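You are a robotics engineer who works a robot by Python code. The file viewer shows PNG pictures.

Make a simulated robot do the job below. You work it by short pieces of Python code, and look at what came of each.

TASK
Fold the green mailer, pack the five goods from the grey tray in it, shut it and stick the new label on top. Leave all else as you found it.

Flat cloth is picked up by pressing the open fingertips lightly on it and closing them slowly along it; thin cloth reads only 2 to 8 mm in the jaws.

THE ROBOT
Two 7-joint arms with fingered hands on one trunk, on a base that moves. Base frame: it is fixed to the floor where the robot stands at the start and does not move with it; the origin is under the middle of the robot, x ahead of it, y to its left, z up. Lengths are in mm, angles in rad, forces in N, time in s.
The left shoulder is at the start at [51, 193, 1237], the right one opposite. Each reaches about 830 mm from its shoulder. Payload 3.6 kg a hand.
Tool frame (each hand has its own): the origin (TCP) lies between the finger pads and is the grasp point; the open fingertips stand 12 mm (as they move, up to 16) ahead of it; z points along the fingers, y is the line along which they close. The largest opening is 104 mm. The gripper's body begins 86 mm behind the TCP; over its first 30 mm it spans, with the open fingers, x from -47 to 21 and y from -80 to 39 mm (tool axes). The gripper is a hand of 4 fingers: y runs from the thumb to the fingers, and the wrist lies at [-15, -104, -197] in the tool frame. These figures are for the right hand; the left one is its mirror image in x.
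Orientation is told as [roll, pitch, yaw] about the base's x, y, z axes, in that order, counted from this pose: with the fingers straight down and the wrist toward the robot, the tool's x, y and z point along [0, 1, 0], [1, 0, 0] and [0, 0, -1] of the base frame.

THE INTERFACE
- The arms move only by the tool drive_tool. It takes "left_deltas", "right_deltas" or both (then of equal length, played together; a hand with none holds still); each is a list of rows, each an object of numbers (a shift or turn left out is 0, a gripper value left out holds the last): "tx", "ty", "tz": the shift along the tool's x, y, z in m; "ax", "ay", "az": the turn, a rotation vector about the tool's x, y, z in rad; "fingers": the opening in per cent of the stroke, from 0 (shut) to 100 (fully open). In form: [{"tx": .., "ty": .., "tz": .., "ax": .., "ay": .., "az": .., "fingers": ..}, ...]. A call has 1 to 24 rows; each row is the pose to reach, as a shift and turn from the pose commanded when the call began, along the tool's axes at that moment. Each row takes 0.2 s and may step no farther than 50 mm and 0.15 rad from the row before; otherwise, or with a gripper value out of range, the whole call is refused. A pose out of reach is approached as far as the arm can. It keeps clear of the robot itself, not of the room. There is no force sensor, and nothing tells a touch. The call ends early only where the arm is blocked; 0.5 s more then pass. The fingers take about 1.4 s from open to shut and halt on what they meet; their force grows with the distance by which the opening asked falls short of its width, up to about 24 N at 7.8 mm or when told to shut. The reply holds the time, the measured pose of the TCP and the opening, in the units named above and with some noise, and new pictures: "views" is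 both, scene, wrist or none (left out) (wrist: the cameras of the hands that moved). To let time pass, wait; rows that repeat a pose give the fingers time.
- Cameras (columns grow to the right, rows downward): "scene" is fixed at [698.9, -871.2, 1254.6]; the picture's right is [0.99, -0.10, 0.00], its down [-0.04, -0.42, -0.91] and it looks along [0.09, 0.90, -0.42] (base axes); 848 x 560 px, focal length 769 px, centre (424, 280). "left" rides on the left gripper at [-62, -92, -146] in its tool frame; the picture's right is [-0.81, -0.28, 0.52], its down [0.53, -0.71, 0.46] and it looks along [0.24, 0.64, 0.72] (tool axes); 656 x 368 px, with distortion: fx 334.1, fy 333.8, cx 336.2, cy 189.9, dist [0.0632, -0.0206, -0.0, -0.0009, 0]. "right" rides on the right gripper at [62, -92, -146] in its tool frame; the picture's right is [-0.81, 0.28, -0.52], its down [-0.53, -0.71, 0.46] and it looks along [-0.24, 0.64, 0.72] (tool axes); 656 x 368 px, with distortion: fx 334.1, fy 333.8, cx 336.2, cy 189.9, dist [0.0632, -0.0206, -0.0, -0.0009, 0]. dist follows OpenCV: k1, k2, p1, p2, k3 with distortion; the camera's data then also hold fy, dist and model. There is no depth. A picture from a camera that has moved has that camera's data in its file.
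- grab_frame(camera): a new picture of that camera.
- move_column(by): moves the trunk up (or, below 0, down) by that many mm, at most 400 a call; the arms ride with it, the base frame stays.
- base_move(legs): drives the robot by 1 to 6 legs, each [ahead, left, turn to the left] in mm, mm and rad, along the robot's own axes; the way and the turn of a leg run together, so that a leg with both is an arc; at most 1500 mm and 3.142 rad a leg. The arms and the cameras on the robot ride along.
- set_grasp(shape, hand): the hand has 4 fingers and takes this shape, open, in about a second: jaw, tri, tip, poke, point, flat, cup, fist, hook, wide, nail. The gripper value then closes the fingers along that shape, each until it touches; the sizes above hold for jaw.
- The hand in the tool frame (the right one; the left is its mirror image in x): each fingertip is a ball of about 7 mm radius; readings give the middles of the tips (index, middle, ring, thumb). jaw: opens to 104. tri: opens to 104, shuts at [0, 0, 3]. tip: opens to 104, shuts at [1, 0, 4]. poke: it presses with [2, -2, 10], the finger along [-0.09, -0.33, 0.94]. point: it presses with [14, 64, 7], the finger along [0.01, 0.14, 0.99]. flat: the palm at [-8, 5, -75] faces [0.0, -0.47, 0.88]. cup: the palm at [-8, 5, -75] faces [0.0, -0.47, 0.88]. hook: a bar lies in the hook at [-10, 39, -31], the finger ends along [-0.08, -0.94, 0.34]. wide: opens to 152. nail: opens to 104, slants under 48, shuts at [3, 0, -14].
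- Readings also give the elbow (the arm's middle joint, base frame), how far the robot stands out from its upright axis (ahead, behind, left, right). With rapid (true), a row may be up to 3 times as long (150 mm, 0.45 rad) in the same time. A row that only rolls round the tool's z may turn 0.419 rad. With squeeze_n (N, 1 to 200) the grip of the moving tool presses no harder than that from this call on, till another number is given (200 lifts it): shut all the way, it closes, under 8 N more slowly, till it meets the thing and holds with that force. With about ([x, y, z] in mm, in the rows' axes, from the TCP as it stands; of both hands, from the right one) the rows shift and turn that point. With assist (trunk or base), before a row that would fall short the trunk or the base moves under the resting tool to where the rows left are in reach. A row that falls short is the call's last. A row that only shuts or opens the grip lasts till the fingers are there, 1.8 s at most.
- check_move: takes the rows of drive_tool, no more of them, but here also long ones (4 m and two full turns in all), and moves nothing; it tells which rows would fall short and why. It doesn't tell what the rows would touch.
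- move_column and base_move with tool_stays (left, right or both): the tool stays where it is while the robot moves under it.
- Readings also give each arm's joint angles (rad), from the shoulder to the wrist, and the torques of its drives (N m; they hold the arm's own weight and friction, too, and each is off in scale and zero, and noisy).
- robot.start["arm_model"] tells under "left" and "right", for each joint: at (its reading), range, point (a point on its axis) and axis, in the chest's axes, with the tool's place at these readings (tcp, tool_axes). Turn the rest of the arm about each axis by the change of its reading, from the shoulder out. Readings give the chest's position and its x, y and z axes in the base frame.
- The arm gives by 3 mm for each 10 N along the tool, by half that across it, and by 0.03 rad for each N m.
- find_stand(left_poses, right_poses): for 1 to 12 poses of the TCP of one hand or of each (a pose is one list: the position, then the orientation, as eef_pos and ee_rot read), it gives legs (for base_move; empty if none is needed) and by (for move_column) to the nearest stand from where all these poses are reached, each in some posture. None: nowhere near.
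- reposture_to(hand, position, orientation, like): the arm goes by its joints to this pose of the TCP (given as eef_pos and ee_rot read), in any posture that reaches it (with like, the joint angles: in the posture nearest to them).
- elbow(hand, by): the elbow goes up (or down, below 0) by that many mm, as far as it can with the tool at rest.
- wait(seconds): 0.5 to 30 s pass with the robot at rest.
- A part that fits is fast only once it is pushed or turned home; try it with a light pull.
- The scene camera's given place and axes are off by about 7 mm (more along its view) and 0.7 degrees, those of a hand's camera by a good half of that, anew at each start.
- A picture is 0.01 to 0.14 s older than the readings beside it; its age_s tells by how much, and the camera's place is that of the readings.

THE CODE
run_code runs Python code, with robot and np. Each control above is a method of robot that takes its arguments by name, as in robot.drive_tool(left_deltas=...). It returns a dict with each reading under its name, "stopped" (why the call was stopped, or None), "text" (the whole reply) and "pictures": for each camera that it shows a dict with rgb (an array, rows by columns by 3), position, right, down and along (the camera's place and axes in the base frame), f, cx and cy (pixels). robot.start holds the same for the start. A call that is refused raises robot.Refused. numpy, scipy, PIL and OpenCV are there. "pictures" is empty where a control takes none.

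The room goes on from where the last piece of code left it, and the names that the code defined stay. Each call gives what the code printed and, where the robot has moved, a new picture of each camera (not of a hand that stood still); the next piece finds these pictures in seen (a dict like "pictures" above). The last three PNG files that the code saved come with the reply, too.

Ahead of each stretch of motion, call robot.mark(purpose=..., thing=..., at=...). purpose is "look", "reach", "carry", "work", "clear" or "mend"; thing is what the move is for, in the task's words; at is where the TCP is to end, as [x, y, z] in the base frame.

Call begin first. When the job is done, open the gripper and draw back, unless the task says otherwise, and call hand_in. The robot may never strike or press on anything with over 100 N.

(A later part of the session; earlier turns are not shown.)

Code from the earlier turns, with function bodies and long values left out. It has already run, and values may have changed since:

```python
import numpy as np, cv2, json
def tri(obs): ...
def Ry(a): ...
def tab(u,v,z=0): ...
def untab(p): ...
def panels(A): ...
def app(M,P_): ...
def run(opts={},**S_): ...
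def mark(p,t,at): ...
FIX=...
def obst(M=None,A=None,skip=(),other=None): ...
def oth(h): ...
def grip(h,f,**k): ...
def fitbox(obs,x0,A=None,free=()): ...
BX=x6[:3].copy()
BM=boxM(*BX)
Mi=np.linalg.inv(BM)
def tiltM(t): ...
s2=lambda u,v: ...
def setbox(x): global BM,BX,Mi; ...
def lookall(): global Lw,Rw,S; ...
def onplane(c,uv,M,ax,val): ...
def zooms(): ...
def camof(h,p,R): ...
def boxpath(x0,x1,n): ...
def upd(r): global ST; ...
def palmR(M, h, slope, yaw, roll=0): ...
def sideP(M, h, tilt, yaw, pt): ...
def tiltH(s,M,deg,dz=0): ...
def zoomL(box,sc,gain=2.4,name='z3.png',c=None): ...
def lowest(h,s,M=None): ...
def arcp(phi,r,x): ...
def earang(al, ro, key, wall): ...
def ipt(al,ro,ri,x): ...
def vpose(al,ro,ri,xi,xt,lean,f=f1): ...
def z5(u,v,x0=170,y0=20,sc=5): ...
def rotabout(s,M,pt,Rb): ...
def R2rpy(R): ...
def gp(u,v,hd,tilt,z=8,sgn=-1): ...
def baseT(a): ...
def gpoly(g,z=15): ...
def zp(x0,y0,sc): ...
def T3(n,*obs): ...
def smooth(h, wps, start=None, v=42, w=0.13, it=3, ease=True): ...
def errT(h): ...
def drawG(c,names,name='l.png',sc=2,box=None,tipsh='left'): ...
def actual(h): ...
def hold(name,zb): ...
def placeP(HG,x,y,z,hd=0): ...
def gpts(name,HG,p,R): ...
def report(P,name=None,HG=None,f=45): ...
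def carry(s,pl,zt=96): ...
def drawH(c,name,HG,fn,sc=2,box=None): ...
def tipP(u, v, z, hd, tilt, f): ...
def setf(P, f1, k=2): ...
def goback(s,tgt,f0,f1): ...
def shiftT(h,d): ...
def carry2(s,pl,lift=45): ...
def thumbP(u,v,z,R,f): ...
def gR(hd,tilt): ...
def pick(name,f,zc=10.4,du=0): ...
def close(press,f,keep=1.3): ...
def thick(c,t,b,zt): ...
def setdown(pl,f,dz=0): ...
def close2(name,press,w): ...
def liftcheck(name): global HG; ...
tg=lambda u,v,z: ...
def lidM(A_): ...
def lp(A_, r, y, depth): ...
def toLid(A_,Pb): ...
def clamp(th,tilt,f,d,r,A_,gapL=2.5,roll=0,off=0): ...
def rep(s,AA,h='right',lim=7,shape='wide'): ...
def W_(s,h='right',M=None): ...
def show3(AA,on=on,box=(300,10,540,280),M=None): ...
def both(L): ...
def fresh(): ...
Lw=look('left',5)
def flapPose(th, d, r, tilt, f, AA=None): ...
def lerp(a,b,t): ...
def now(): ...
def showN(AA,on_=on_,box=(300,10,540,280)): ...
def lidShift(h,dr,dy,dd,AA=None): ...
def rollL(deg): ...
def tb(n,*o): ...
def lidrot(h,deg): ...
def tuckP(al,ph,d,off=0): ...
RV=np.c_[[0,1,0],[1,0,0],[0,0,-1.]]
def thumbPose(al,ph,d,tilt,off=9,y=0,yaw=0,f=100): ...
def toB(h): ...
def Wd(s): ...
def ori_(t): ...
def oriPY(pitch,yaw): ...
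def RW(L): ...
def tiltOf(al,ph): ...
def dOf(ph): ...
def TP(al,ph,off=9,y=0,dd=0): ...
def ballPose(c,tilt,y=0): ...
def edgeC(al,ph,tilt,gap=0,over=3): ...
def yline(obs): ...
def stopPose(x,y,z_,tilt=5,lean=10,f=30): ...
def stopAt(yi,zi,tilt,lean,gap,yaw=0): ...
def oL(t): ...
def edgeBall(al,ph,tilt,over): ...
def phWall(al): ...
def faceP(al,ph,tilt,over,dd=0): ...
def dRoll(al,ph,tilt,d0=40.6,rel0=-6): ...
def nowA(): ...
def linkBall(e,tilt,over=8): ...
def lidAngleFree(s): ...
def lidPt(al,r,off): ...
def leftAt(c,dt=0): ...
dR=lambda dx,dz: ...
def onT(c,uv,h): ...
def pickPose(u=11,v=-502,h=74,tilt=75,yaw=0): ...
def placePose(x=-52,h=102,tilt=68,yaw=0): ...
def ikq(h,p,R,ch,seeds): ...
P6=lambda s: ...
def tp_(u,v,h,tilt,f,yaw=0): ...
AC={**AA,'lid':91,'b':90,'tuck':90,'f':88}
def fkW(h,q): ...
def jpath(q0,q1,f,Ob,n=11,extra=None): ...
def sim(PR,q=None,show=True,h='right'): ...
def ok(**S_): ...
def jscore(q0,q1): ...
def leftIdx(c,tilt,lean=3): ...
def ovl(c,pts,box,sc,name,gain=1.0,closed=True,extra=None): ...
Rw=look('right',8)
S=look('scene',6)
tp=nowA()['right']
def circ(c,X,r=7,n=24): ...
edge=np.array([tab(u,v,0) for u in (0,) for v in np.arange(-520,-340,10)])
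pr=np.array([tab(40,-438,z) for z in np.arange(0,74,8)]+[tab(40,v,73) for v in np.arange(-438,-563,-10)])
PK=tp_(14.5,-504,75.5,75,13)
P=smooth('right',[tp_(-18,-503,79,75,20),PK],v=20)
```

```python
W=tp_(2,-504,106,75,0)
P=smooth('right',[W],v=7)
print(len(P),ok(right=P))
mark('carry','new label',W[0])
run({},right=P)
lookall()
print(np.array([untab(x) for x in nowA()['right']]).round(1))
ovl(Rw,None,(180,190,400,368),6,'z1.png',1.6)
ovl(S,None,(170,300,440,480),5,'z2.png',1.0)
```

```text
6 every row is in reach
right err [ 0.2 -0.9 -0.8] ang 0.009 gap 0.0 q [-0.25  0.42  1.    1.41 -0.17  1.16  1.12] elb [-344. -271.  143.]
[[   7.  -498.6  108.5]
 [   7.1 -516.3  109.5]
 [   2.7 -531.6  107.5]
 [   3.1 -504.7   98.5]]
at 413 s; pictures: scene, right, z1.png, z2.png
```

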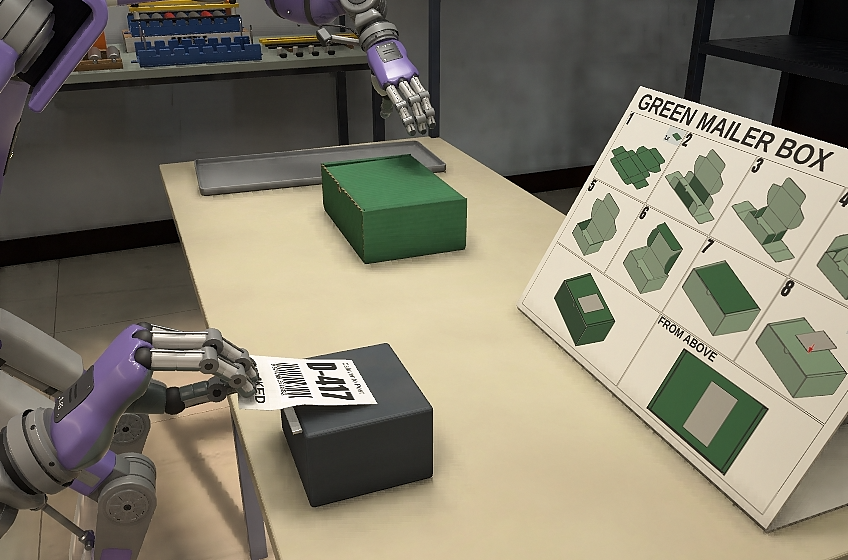

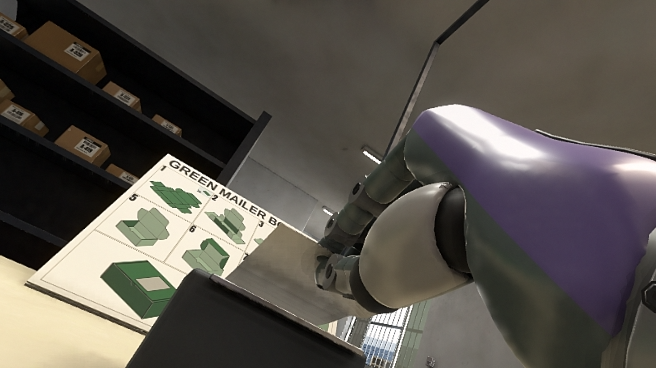

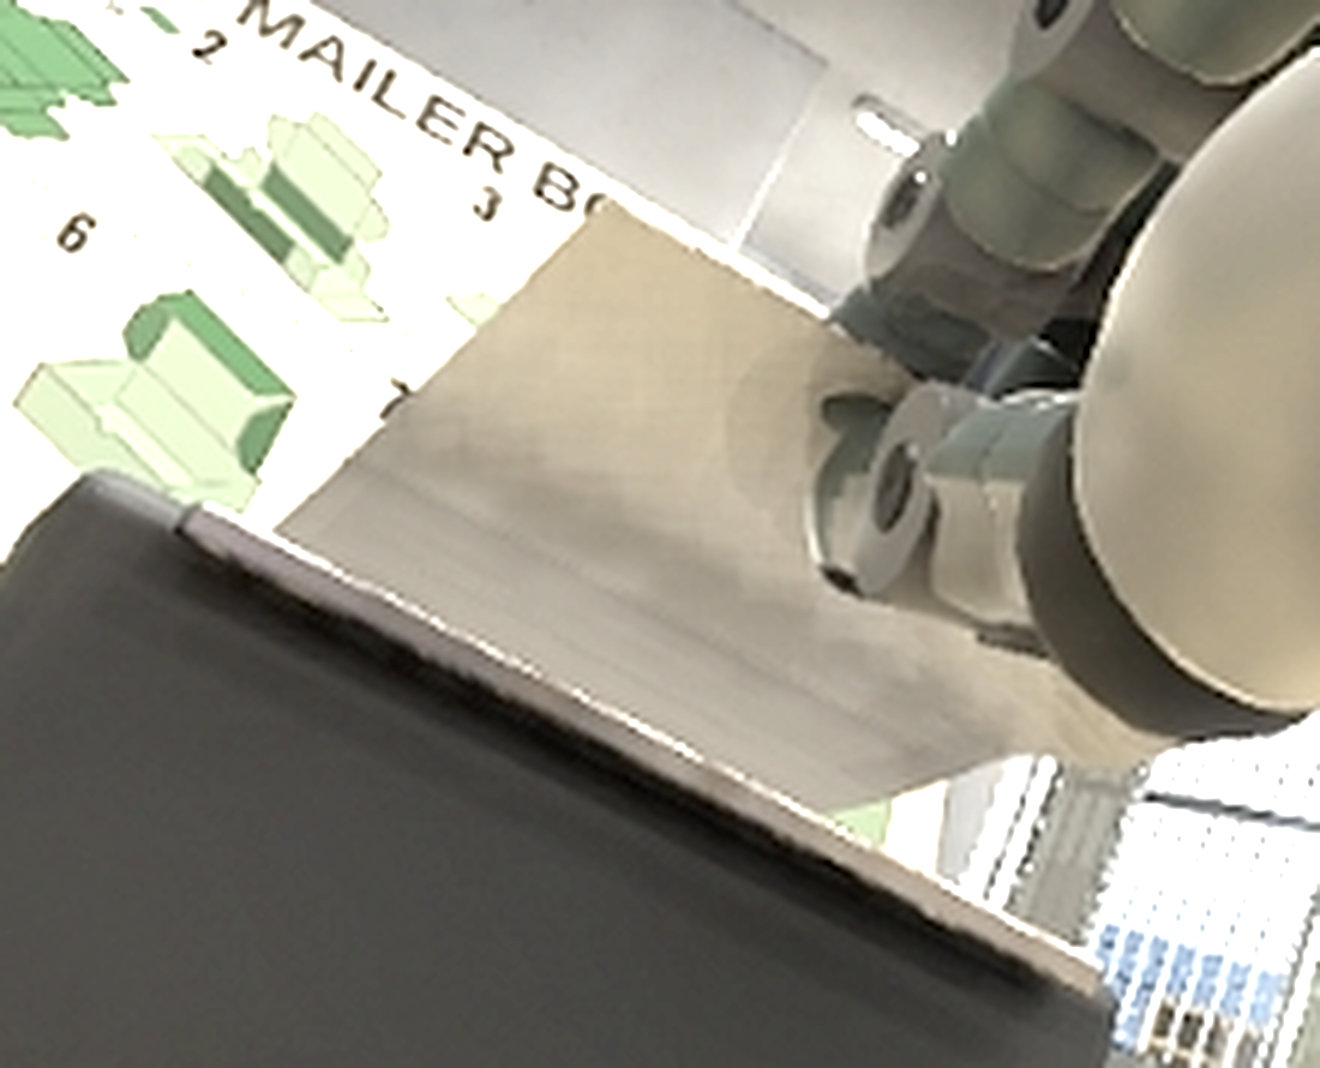

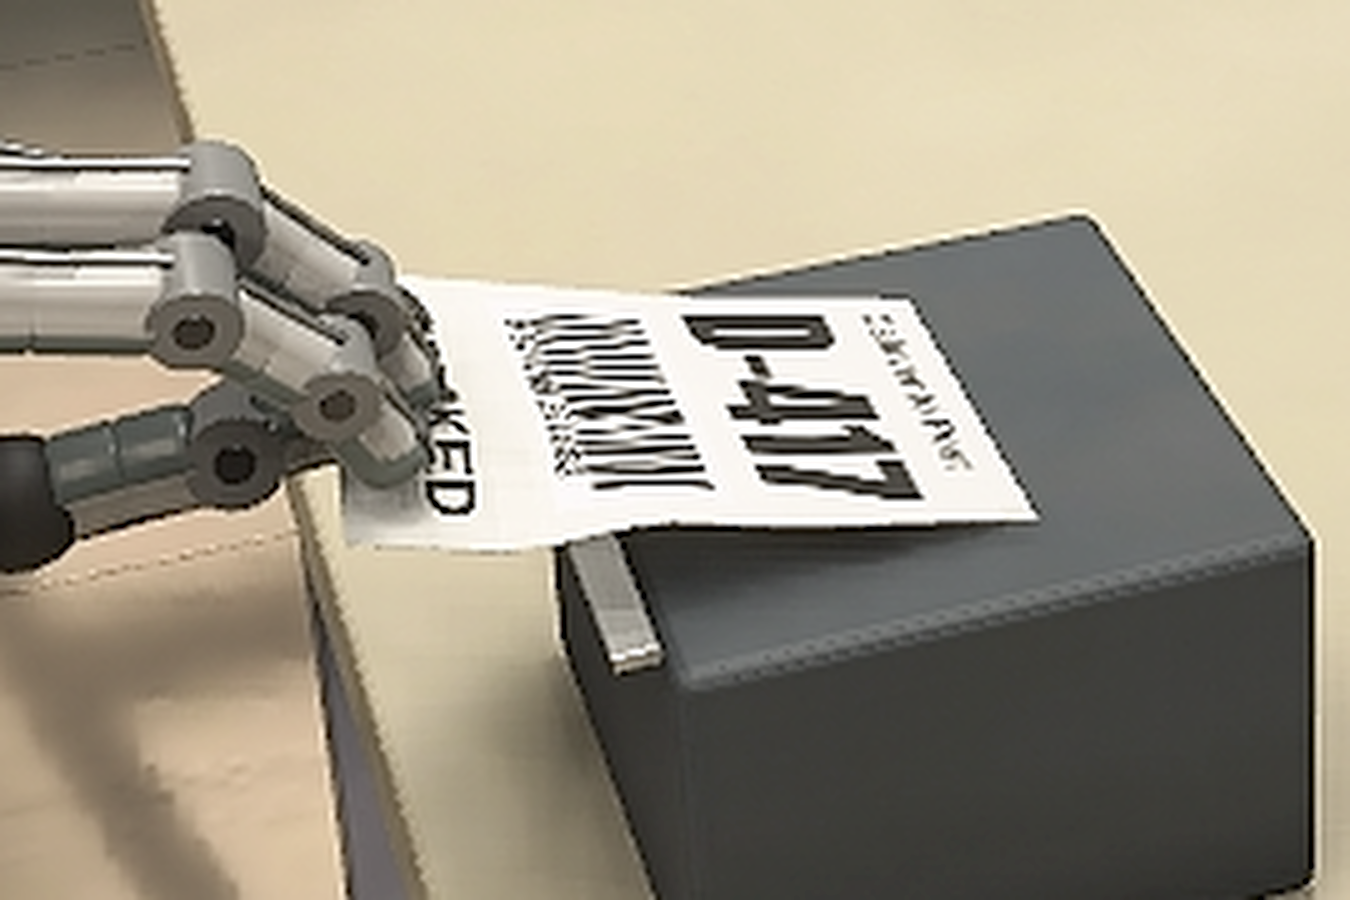

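```python
W=tp_(40,-420,200,72,0)
P=smooth('right',[tp_(0,-500,170,74,0),W],v=24)
print(len(P),ok(right=P))
mark('carry','new label',W[0])
run({},right=P)
lookall()
print(np.array([untab(x) for x in nowA()['right']]).round(1))
ovl(Rw,None,(180,190,420,368),6,'z1.png',1.6)
ovl(S,None,(200,170,470,370),5,'z2.png',1.0)
```

```text
8 every row is in reach
right err [-0.5 -0.  -1.1] ang 0.007 gap 0.0 q [-0.44  0.3   1.05  2.04 -0.16  0.72  1.2 ] elb [-391. -240.  172.]
[[  44.5 -414.   202.3]
 [  44.9 -430.7  203.2]
 [  40.3 -447.1  201.1]
 [  40.5 -421.1  192.2]]
at 415 s; pictures: scene, right, z1.png, z2.png
```

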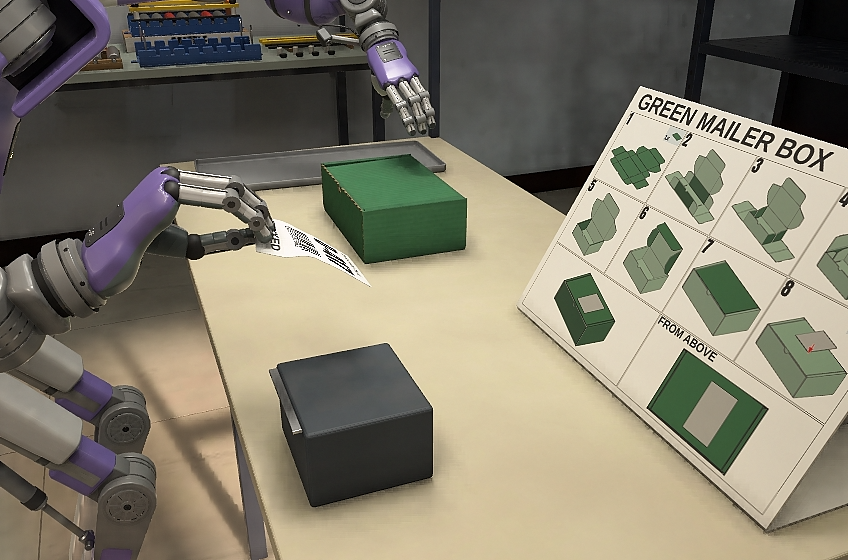

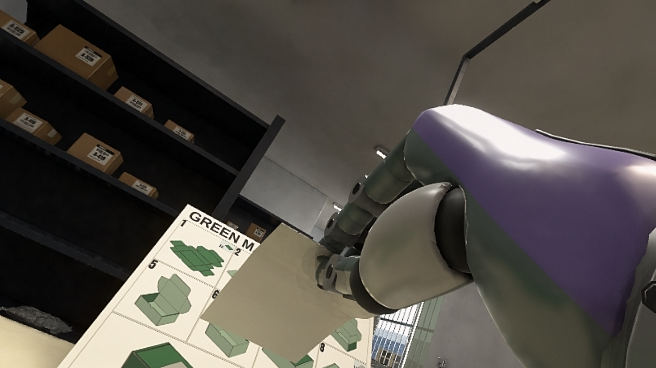

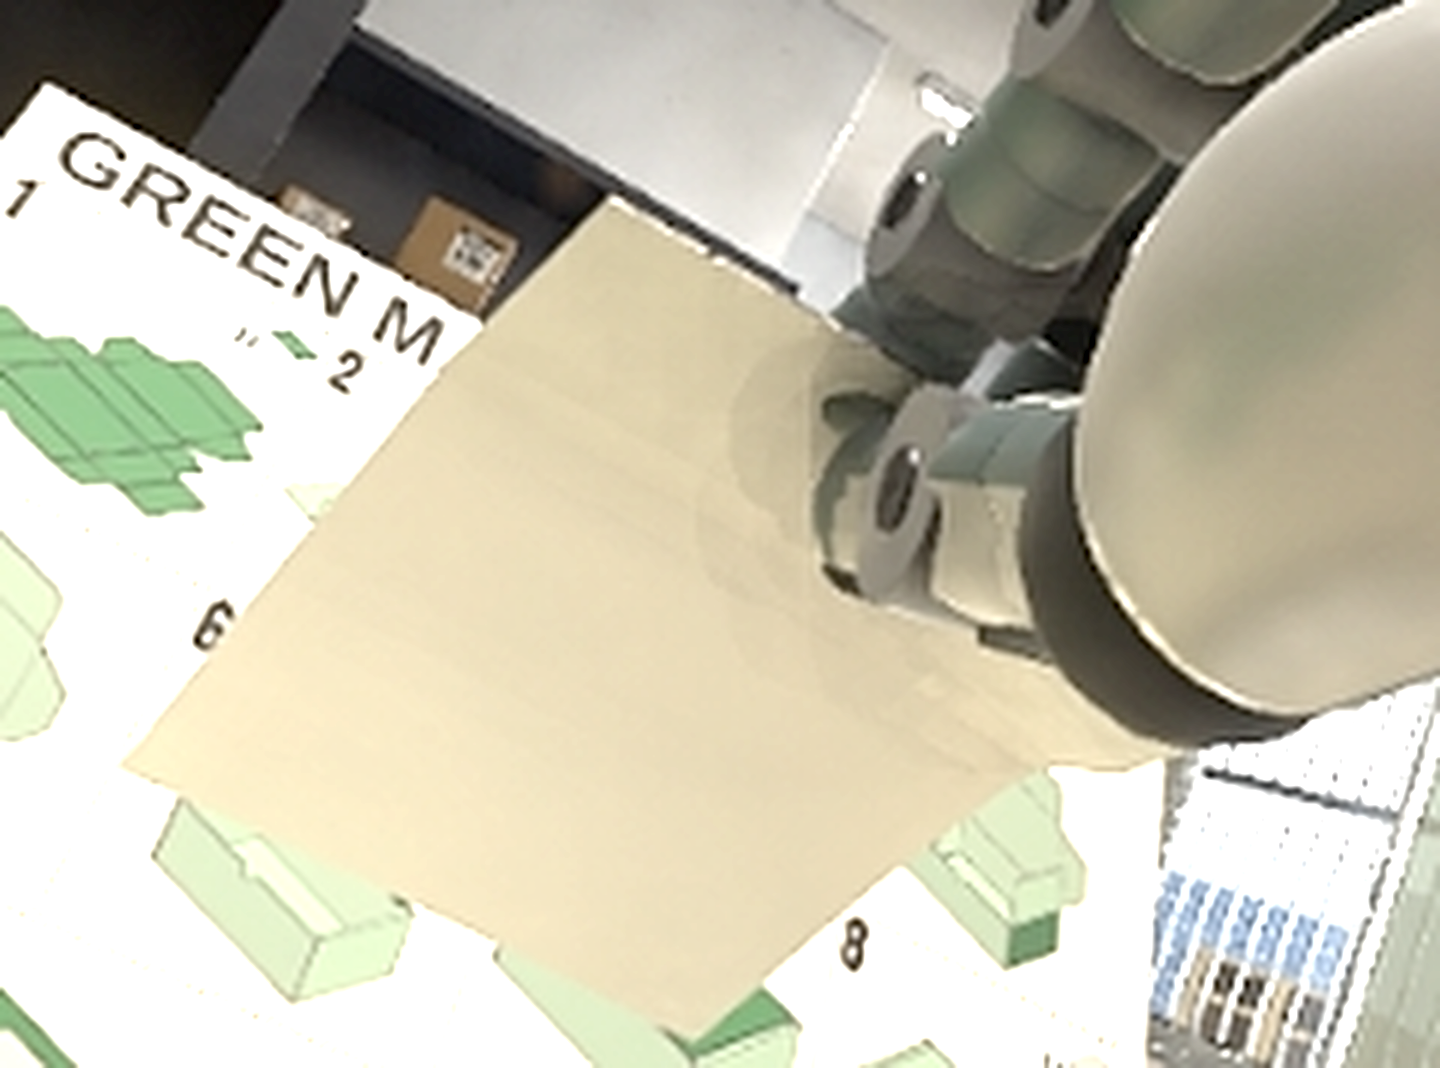

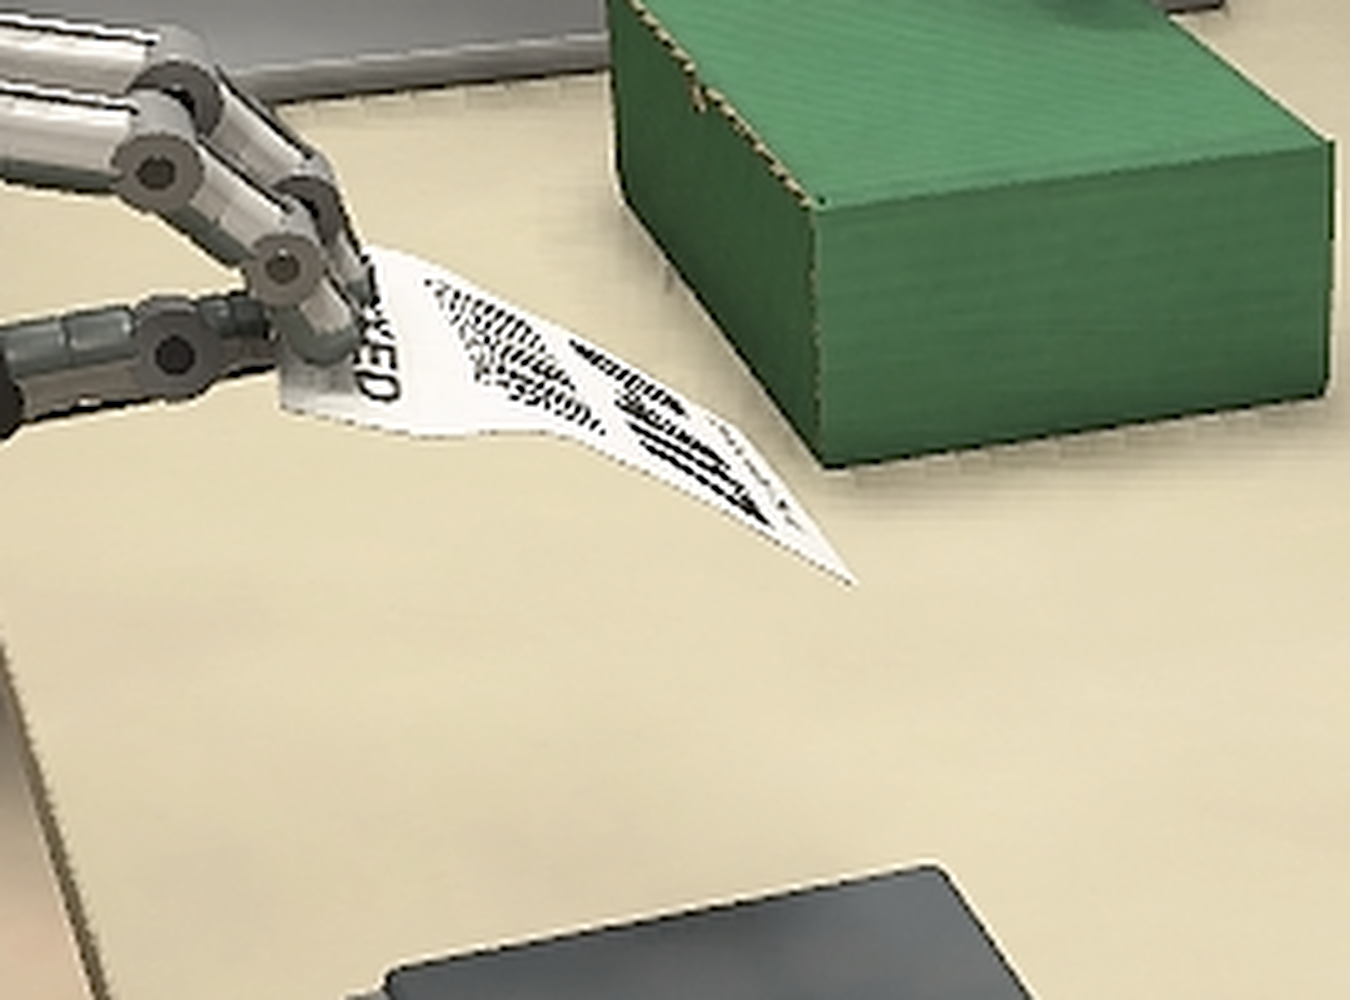

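```python
zr=zp(180,190,6);zs=zp(200,170,5)
def rc(u,v): a,b=zr(u,v);return (Rw,a-1.5,b-6.5)
p,R=actual('right');LT={}
for n,a,b in [('FR',(697,1037),(857,585)),('FL',(125,767),(735,412))]:
    X,e=tri([rc(*a),(S,*zs(*b))]);LT[n]=R.T@(X-p);print(n,untab(X).round(1),e,(untab(X)-untab(p)).round(1),LT[n].round(1))
print(np.linalg.norm(LT['FR']-LT['FL']))
print(AC)
```

```text
FR [ 130.3 -457.2  142.9] [0.7, 0.7] [ 90.8 -37.2 -56. ] [-37.2 -25.6 103.6]
FL [ 129.7 -381.5  144.7] [1.2, 1.2] [ 90.2  38.5 -54.2] [ 38.5 -24.4 102.4]
75.70463913009417
{'f': 88, 'b': 90, 'bL': 90, 'fL': 90, 'oL': 90, 'fR': 90, 'bR': 90, 'oR': 90, 'iR': 180, 'lid': 91, 'iL': 180, 'dL': 91, 'dR': 91, 'tuck': 90}
at 415 s; pictures: none, as the robot has not moved
```

```python
Pn=panels(AC)
for k in ['lid','f','b','oL','oR']: print(k,np.round(Pn[k],1).tolist())
pts=np.vstack([app(BM,Pn[k]) for k in ['lid','f','b','oL','oR']])
ovl(Lw,pts,(280,0,656,368),3,'z1.png',1.2)
ovl(S,pts,(300,140,490,275),7,'z2.png',1.2)
```

```text
lid [[76.0, -109.5, 78.0], [-71.0, -109.5, 75.4], [-71.0, 109.5, 75.4], [76.0, 109.5, 78.0]]
f [[-76.0, -117.5, 0.0], [-76.0, 117.5, 0.0], [-78.7, 117.5, 78.0], [-78.7, 11.0, 78.0], [-78.3, 0.0, 67.0], [-78.7, -11.0, 78.0], [-78.7, -117.5, 78.0]]
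b [[76.0, -117.5, 0.0], [76.0, -117.5, 78.0], [76.0, 117.5, 78.0], [76.0, 117.5, 0.0]]
oL [[-78.0, 120.0, 0.0], [78.0, 120.0, 0.0], [78.0, 120.0, 78.0], [-78.0, 120.0, 78.0]]
oR [[-78.0, -120.0, 0.0], [78.0, -120.0, 0.0], [78.0, -120.0, 78.0], [-78.0, -120.0, 78.0]]
at 415 s; pictures: z1.png, z2.png
```

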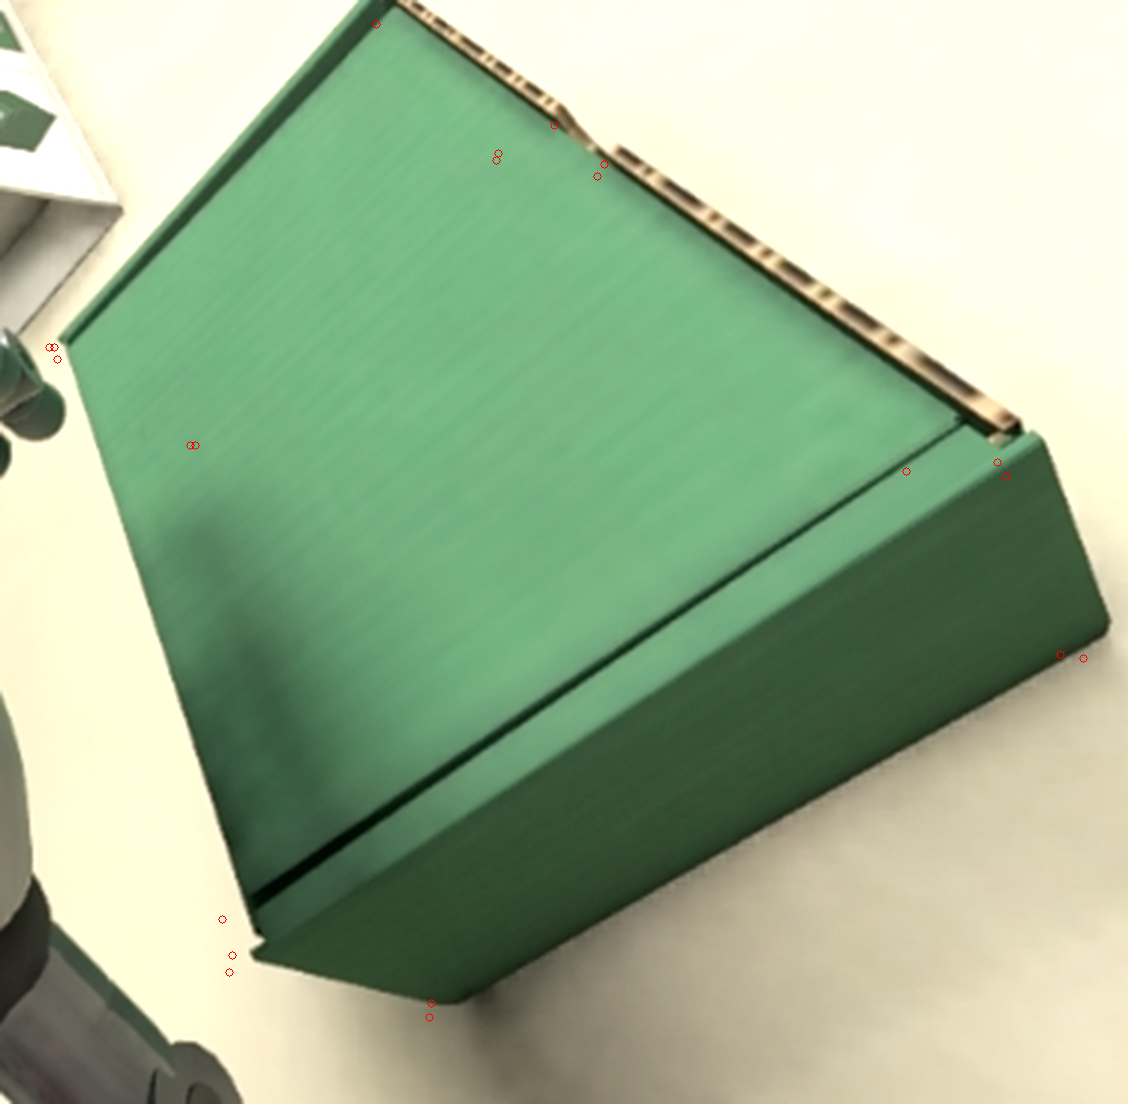

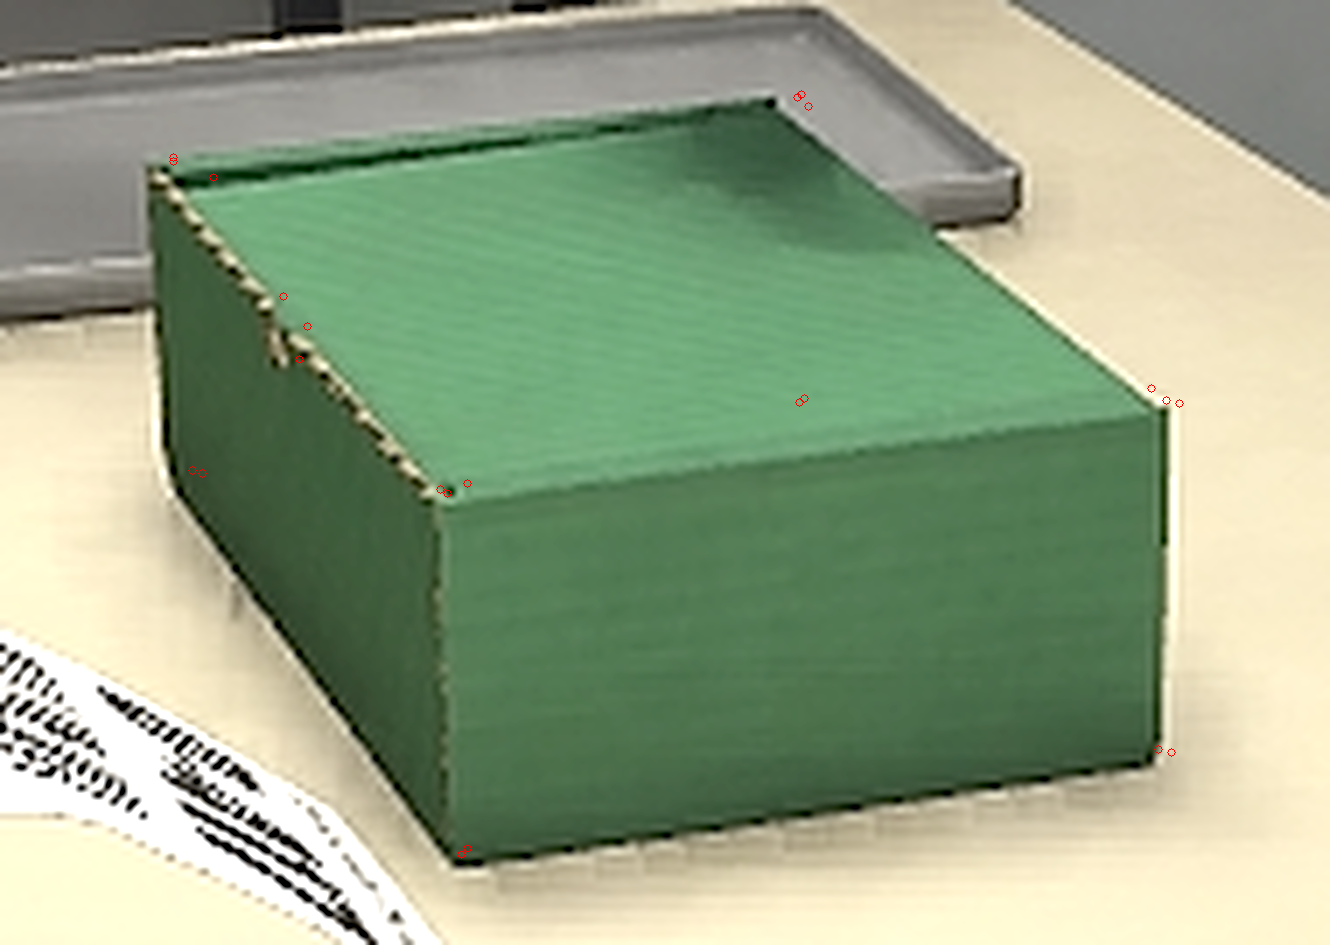

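```python
zl=zp(280,0,3);zs=zp(300,140,7)
obs=[(Lw,zl(252,955),None,(78,121.5,78)),(Lw,zl(1042,440),None,(-78,121.5,78)),(Lw,zl(1110,630),None,(-78,121.5,0)),(Lw,zl(450,1004),None,(78,121.5,0)),(Lw,zl(60,340),None,(78,-121.5,78)),
     (S,zs(1168,408),None,(78,-121.5,78)),(S,zs(1158,762),None,(78,-121.5,0)),(S,zs(455,866),None,(-78,-121.5,0)),(S,zs(443,502),None,(-78,-121.5,78)),(S,zs(150,165),None,(-78,121.5,78)),(S,zs(775,98),None,(78,121.5,78))]
x=fitbox(obs,BX,AC);print(BX);setbox(x);Ob=obst(BM,AC,other=oth('left'))
def labFar(P): return app(Mi,P[0]+P[1]@((LT['FR']+LT['FL'])/2))[0]
def pp(x,h,tilt,y=0,f=0): return (app(BM,[x,y,h])[0],BM[:3,:3]@Ry(-tilt)@RV,f)
for t in (72,68,64): print(t,labFar(pp(0,0,t)))
AB=pp(-32,158,68)
P=smooth('right',[tp_(150,-300,205,68,0),pp(-40,185,68,y=-90),AB],v=36)
print(len(P),ok(right=P));q=sim(P);print([labFar(s).round().tolist() for s in P[-7:]])
q2=sim([pp(-30,139,68),pp(-42,118,67),pp(-49,99,66),pp(-49,99,66,f=6),pp(-80,104,66,f=10)],q)
```

```text
[310.9  14.2  -1.3] {} median 0.5 bad []
[315.87274697  16.48844399  -2.04896705]
72 [ 90.20694251   0.66057096 -55.58410119]
68 [ 86.10985203   0.66057096 -61.74121933]
64 [ 81.59324301   0.66057096 -67.59754046]
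16 every row is in reach
[  53. -406.  201.] 0 W365  [-0.4  0.3  1.   2.1 -0.2  0.7  1.2] e0 [-390. -236.  165.]
[  76. -381.  202.] 0 W339  [-0.4  0.3  1.   2.2 -0.3  0.5  1.2] e0 [-385. -234.  158.]
[  98. -356.  202.] 0 W315  [-0.4  0.3  0.9  2.3 -0.3  0.4  1.2] e0 [-379. -236.  153.]
[ 120. -330.  203.] 0 W292  [-0.3  0.3  0.8  2.3 -0.4  0.3  1.2] e0 [-371. -241.  147.]
[ 140. -303.  203.] 0 W272  [-0.3  0.3  0.7  2.4 -0.4  0.2  1.2] e0 [-360. -247.  140.]
[ 159. -275.  202.] 0 W255  [-0.3  0.4  0.6  2.4 -0.5  0.1  1.1] e0 [-346. -252.  131.]
[ 177. -246.  200.] 0 W242  [-0.2  0.4  0.5  2.5 -0.5 -0.   1.1] e0 [-329. -253.  118.]
[ 194. -216.  198.] 0 W233  [-0.1  0.4  0.3  2.5 -0.5 -0.1  1. ] e0 [-308. -250.  103.]
[ 210. -187.  196.] 0 W229  [-0.   0.4  0.2  2.5 -0.6 -0.2  1. ] e0 [-286. -241.   88.]
[ 225. -157.  193.] 0 W231  [ 0.1  0.3  0.   2.5 -0.7 -0.3  0.9] e0 [-263. -228.   73.]
[ 240. -126.  190.] 0 W237  [ 0.2  0.3 -0.1  2.4 -0.7 -0.4  0.9] e0 [-241. -210.   60.]
[254. -95. 186.] 0 W249  [ 0.2  0.2 -0.2  2.4 -0.8 -0.4  0.9] e0 [-222. -190.   51.]
[265. -64. 181.] 0 W264  [ 0.3  0.2 -0.3  2.3 -1.  -0.5  0.9] e0 [-205. -173.   45.]
[273. -32. 173.] 0 W282  [ 0.3  0.2 -0.4  2.3 -1.1 -0.5  1. ] e0 [-190. -161.   42.]
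[277.   0. 164.] 0 W303  [ 0.4  0.2 -0.5  2.2 -1.3 -0.6  1.1] e0 [-172. -158.   40.]
[279.  15. 159.] 0 W312  [ 0.5  0.2 -0.6  2.2 -1.3 -0.7  1.2] e0 [-156. -166.   41.]
[[4.0, -171.0, 130.0], [19.0, -141.0, 127.0], [31.0, -110.0, 123.0], [42.0, -78.0, 118.0], [49.0, -46.0, 110.0], [53.0, -14.0, 101.0], [54.0, 1.0, 96.0]]
[281.  15. 140.] 0 W328  [ 0.5  0.2 -0.7  2.1 -1.4 -0.7  1.3] e0 [-151. -181.   44.]
[269.  15. 119.] 0 W334 f:th_5 21, lid:th_6 22, tuck:th_6 23 [ 0.5  0.3 -0.7  2.1 -1.4 -0.8  1.4] e0 [-157. -193.   46.]
[262.  15. 100.] 0 W342 table:wr3 20, f:th_6 2, lid:th_6 4, tuck:th_6 4 [ 0.5  0.3 -0.8  2.1 -1.5 -0.8  1.5] e0 [-159. -202.   48.]
[262.  15. 100.] 6 W342 table:wr3 20, f:th_6 -1, lid:th_7 1, tuck:th_6 2 [ 0.5  0.3 -0.8  2.1 -1.5 -0.9  1.5] e0 [-155. -207.   50.]
[231.  16. 105.] 10 W326 f:th_9 3, lid:th_9 10, tuck:th_9 10 [ 0.4  0.4 -0.8  2.1 -1.5 -0.9  1.5] e0 [-174. -216.   52.]
at 415 s; pictures: scene
```

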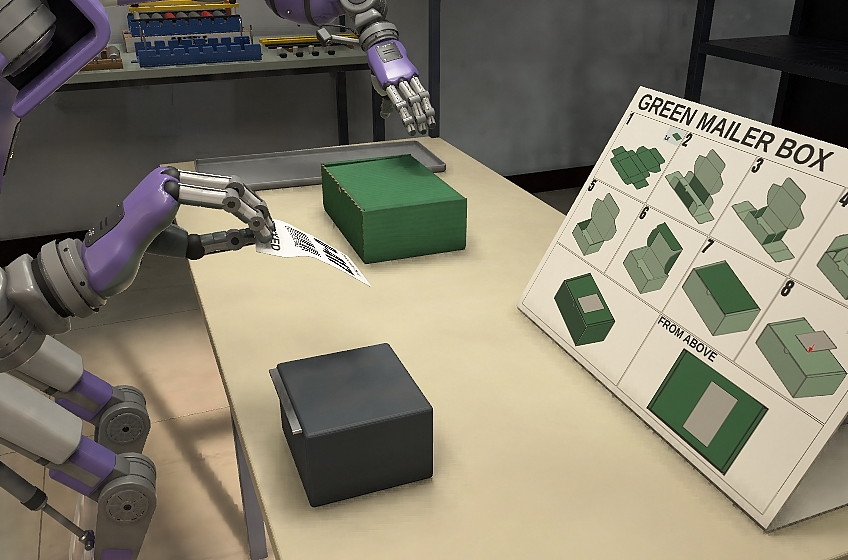

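```python
print(onT(S,(517,310),0).round(),onT(S,(770,535),0).round(),list(FIX))
print([np.round(j['range'],2).tolist() for j in robot.start['arm_model']['right']['joints']] if 'joints' in robot.start['arm_model']['right'] else robot.start['arm_model']['right'].keys())
P=smooth('right',[tp_(190,-340,200,66,0),tp_(275,-170,190,66,0),pp(-32,172,68,y=-45),AB],v=36)
print(len(P),ok(right=P));q=sim(P)
for s in P:
    Q=np.array([s[0]+s[1]@LT[k] for k in ('FL','FR')]);print(untab(Q[1]).round(),{k:round(float(fn(Q).min())) for k,fn in Ob.items() if fn(Q).min()<60})
```

```text
[ 366. -310.    0.] [ 372. -728.    0.] ['table', 'printer', 'tray', 'board', 'label']
dict_keys(['at', 'range', 'point', 'axis', 'slides', 'tcp', 'tool_axes'])
16 every row is in reach
[  57. -411.  200.] 0 W368  [-0.4  0.3  1.   2.1 -0.2  0.6  1.2] e0 [-386. -242.  165.]
[  89. -394.  200.] 0 W347  [-0.4  0.3  1.   2.1 -0.3  0.5  1.3] e0 [-375. -252.  158.]
[ 121. -376.  200.] 0 W329  [-0.3  0.4  0.9  2.2 -0.3  0.4  1.3] e0 [-361. -265.  153.]
[ 151. -356.  200.] 0 W313  [-0.3  0.5  0.8  2.2 -0.4  0.3  1.2] e0 [-345. -280.  149.]
[ 178. -333.  199.] 0 W297  [-0.2  0.5  0.7  2.3 -0.4  0.1  1.2] e0 [-326. -293.  143.]
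[ 201. -306.  198.] 0 W283  [-0.2  0.5  0.6  2.3 -0.4 -0.   1.2] e0 [-306. -300.  135.]
[ 221. -276.  196.] 0 W271  [-0.1  0.6  0.5  2.3 -0.4 -0.1  1.1] e0 [-285. -301.  123.]
[ 238. -244.  194.] 0 W261  [ 0.   0.6  0.3  2.4 -0.5 -0.2  1.1] e0 [-263. -296.  109.]
[ 252. -211.  192.] 0 W255  [ 0.1  0.5  0.2  2.4 -0.5 -0.3  1. ] e0 [-242. -284.   93.]
[ 264. -177.  189.] 0 W253  [ 0.2  0.5  0.   2.4 -0.6 -0.4  1. ] e0 [-222. -265.   78.]
[ 272. -142.  186.] 0 W254  [ 0.3  0.4 -0.1  2.4 -0.6 -0.4  0.9] e0 [-207. -240.   64.]
[ 276. -107.  182.] 0 W260  [ 0.3  0.3 -0.2  2.3 -0.8 -0.4  0.9] e0 [-197. -210.   52.]
[277. -71. 178.] 0 W269  [ 0.3  0.2 -0.3  2.3 -0.9 -0.5  0.9] e0 [-193. -181.   45.]
[278. -35. 173.] 0 W283  [ 0.4  0.2 -0.4  2.3 -1.1 -0.5  1. ] e0 [-186. -162.   41.]
[279.  -1. 164.] 0 W303  [ 0.4  0.1 -0.5  2.2 -1.3 -0.6  1.1] e0 [-173. -156.   40.]
[279.  15. 159.] 0 W312  [ 0.5  0.2 -0.6  2.2 -1.3 -0.7  1.2] e0 [-157. -165.   41.]
[ 147. -448.  143.] {}
[ 178. -431.  141.] {}
[ 208. -413.  139.] {}
[ 237. -393.  137.] {}
[ 263. -370.  135.] {}
[ 286. -343.  133.] {}
[ 305. -313.  131.] {'board': 60}
[ 322. -281.  129.] {'board': 47}
[ 336. -248.  127.] {'board': 59}
[ 348. -215.  124.] {'oR': 55, 'iR': 59}
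[ 357. -180.  121.] {'b': 51, 'lid': 44, 'bR': 47, 'dR': 44, 'oR': 43, 'iR': 43}
[ 361. -145.  118.] {'b': 46, 'lid': 40, 'bR': 56, 'dR': 48, 'oR': 53, 'iR': 50}
[ 362. -110.  115.] {'b': 41, 'lid': 36, 'bR': 38, 'dR': 37, 'oR': 34, 'iR': 35, 'other': 59}
[363. -74. 110.] {'b': 36, 'lid': 30, 'bR': 44, 'dR': 37, 'oR': 43, 'iR': 39, 'other': 32}
[364. -40. 102.] {'b': 30, 'lid': 21, 'other': 27}
[364. -24.  97.] {'b': 27, 'lid': 17, 'other': 34}
at 415 s; pictures: scene
```

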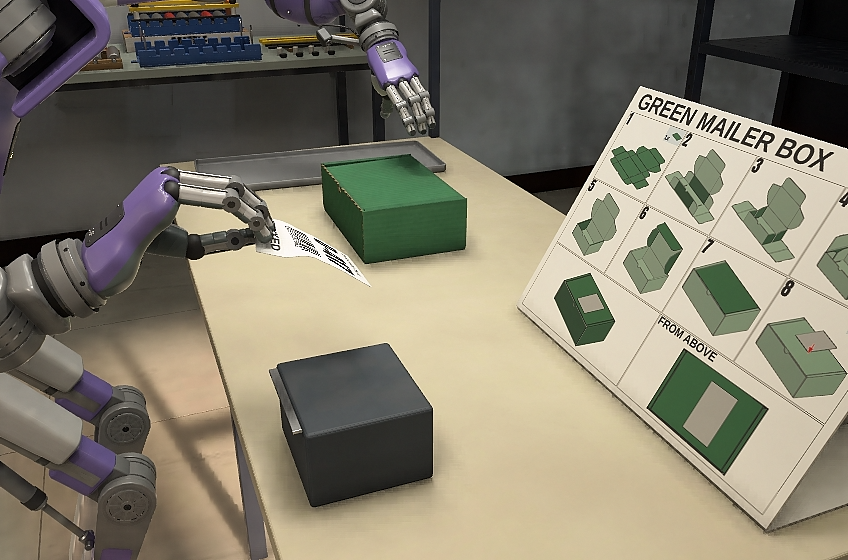

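```python
AB=pp(-31,156,68)
P=smooth('right',[tp_(175,-335,200,67,0),tp_(268,-165,185,67,0),pp(-32,166,68,y=-45),AB],v=34)
print(len(P),ok(right=P))
mark('carry','new label',AB[0])
run({},right=P)
lookall()
print(np.array([app(Mi,x)[0] for x in nowA()['right']]).round(1))
ovl(Rw,None,(120,150,420,368),4,'z1.png',1.4)
ovl(S,None,(230,60,490,275),5,'z2.png',1.1)
ovl(Lw,None,(200,0,656,368),3,'z3.png',1.2)
```

```text
17 every row is in reach
right err [-0.6  0.6 -1.9] ang 0.002 gap 0.0 q [ 0.43  0.14 -0.58  2.15 -1.34 -0.63  1.18] elb [-167. -153.   40.]
[[-26.2   6.8 156.1]
 [-25.6 -10.9 158.2]
 [-30.5 -26.1 157.2]
 [-30.8   0.8 147.1]]
at 419 s; pictures: scene, right, z1.png, z2.png, z3.png
```

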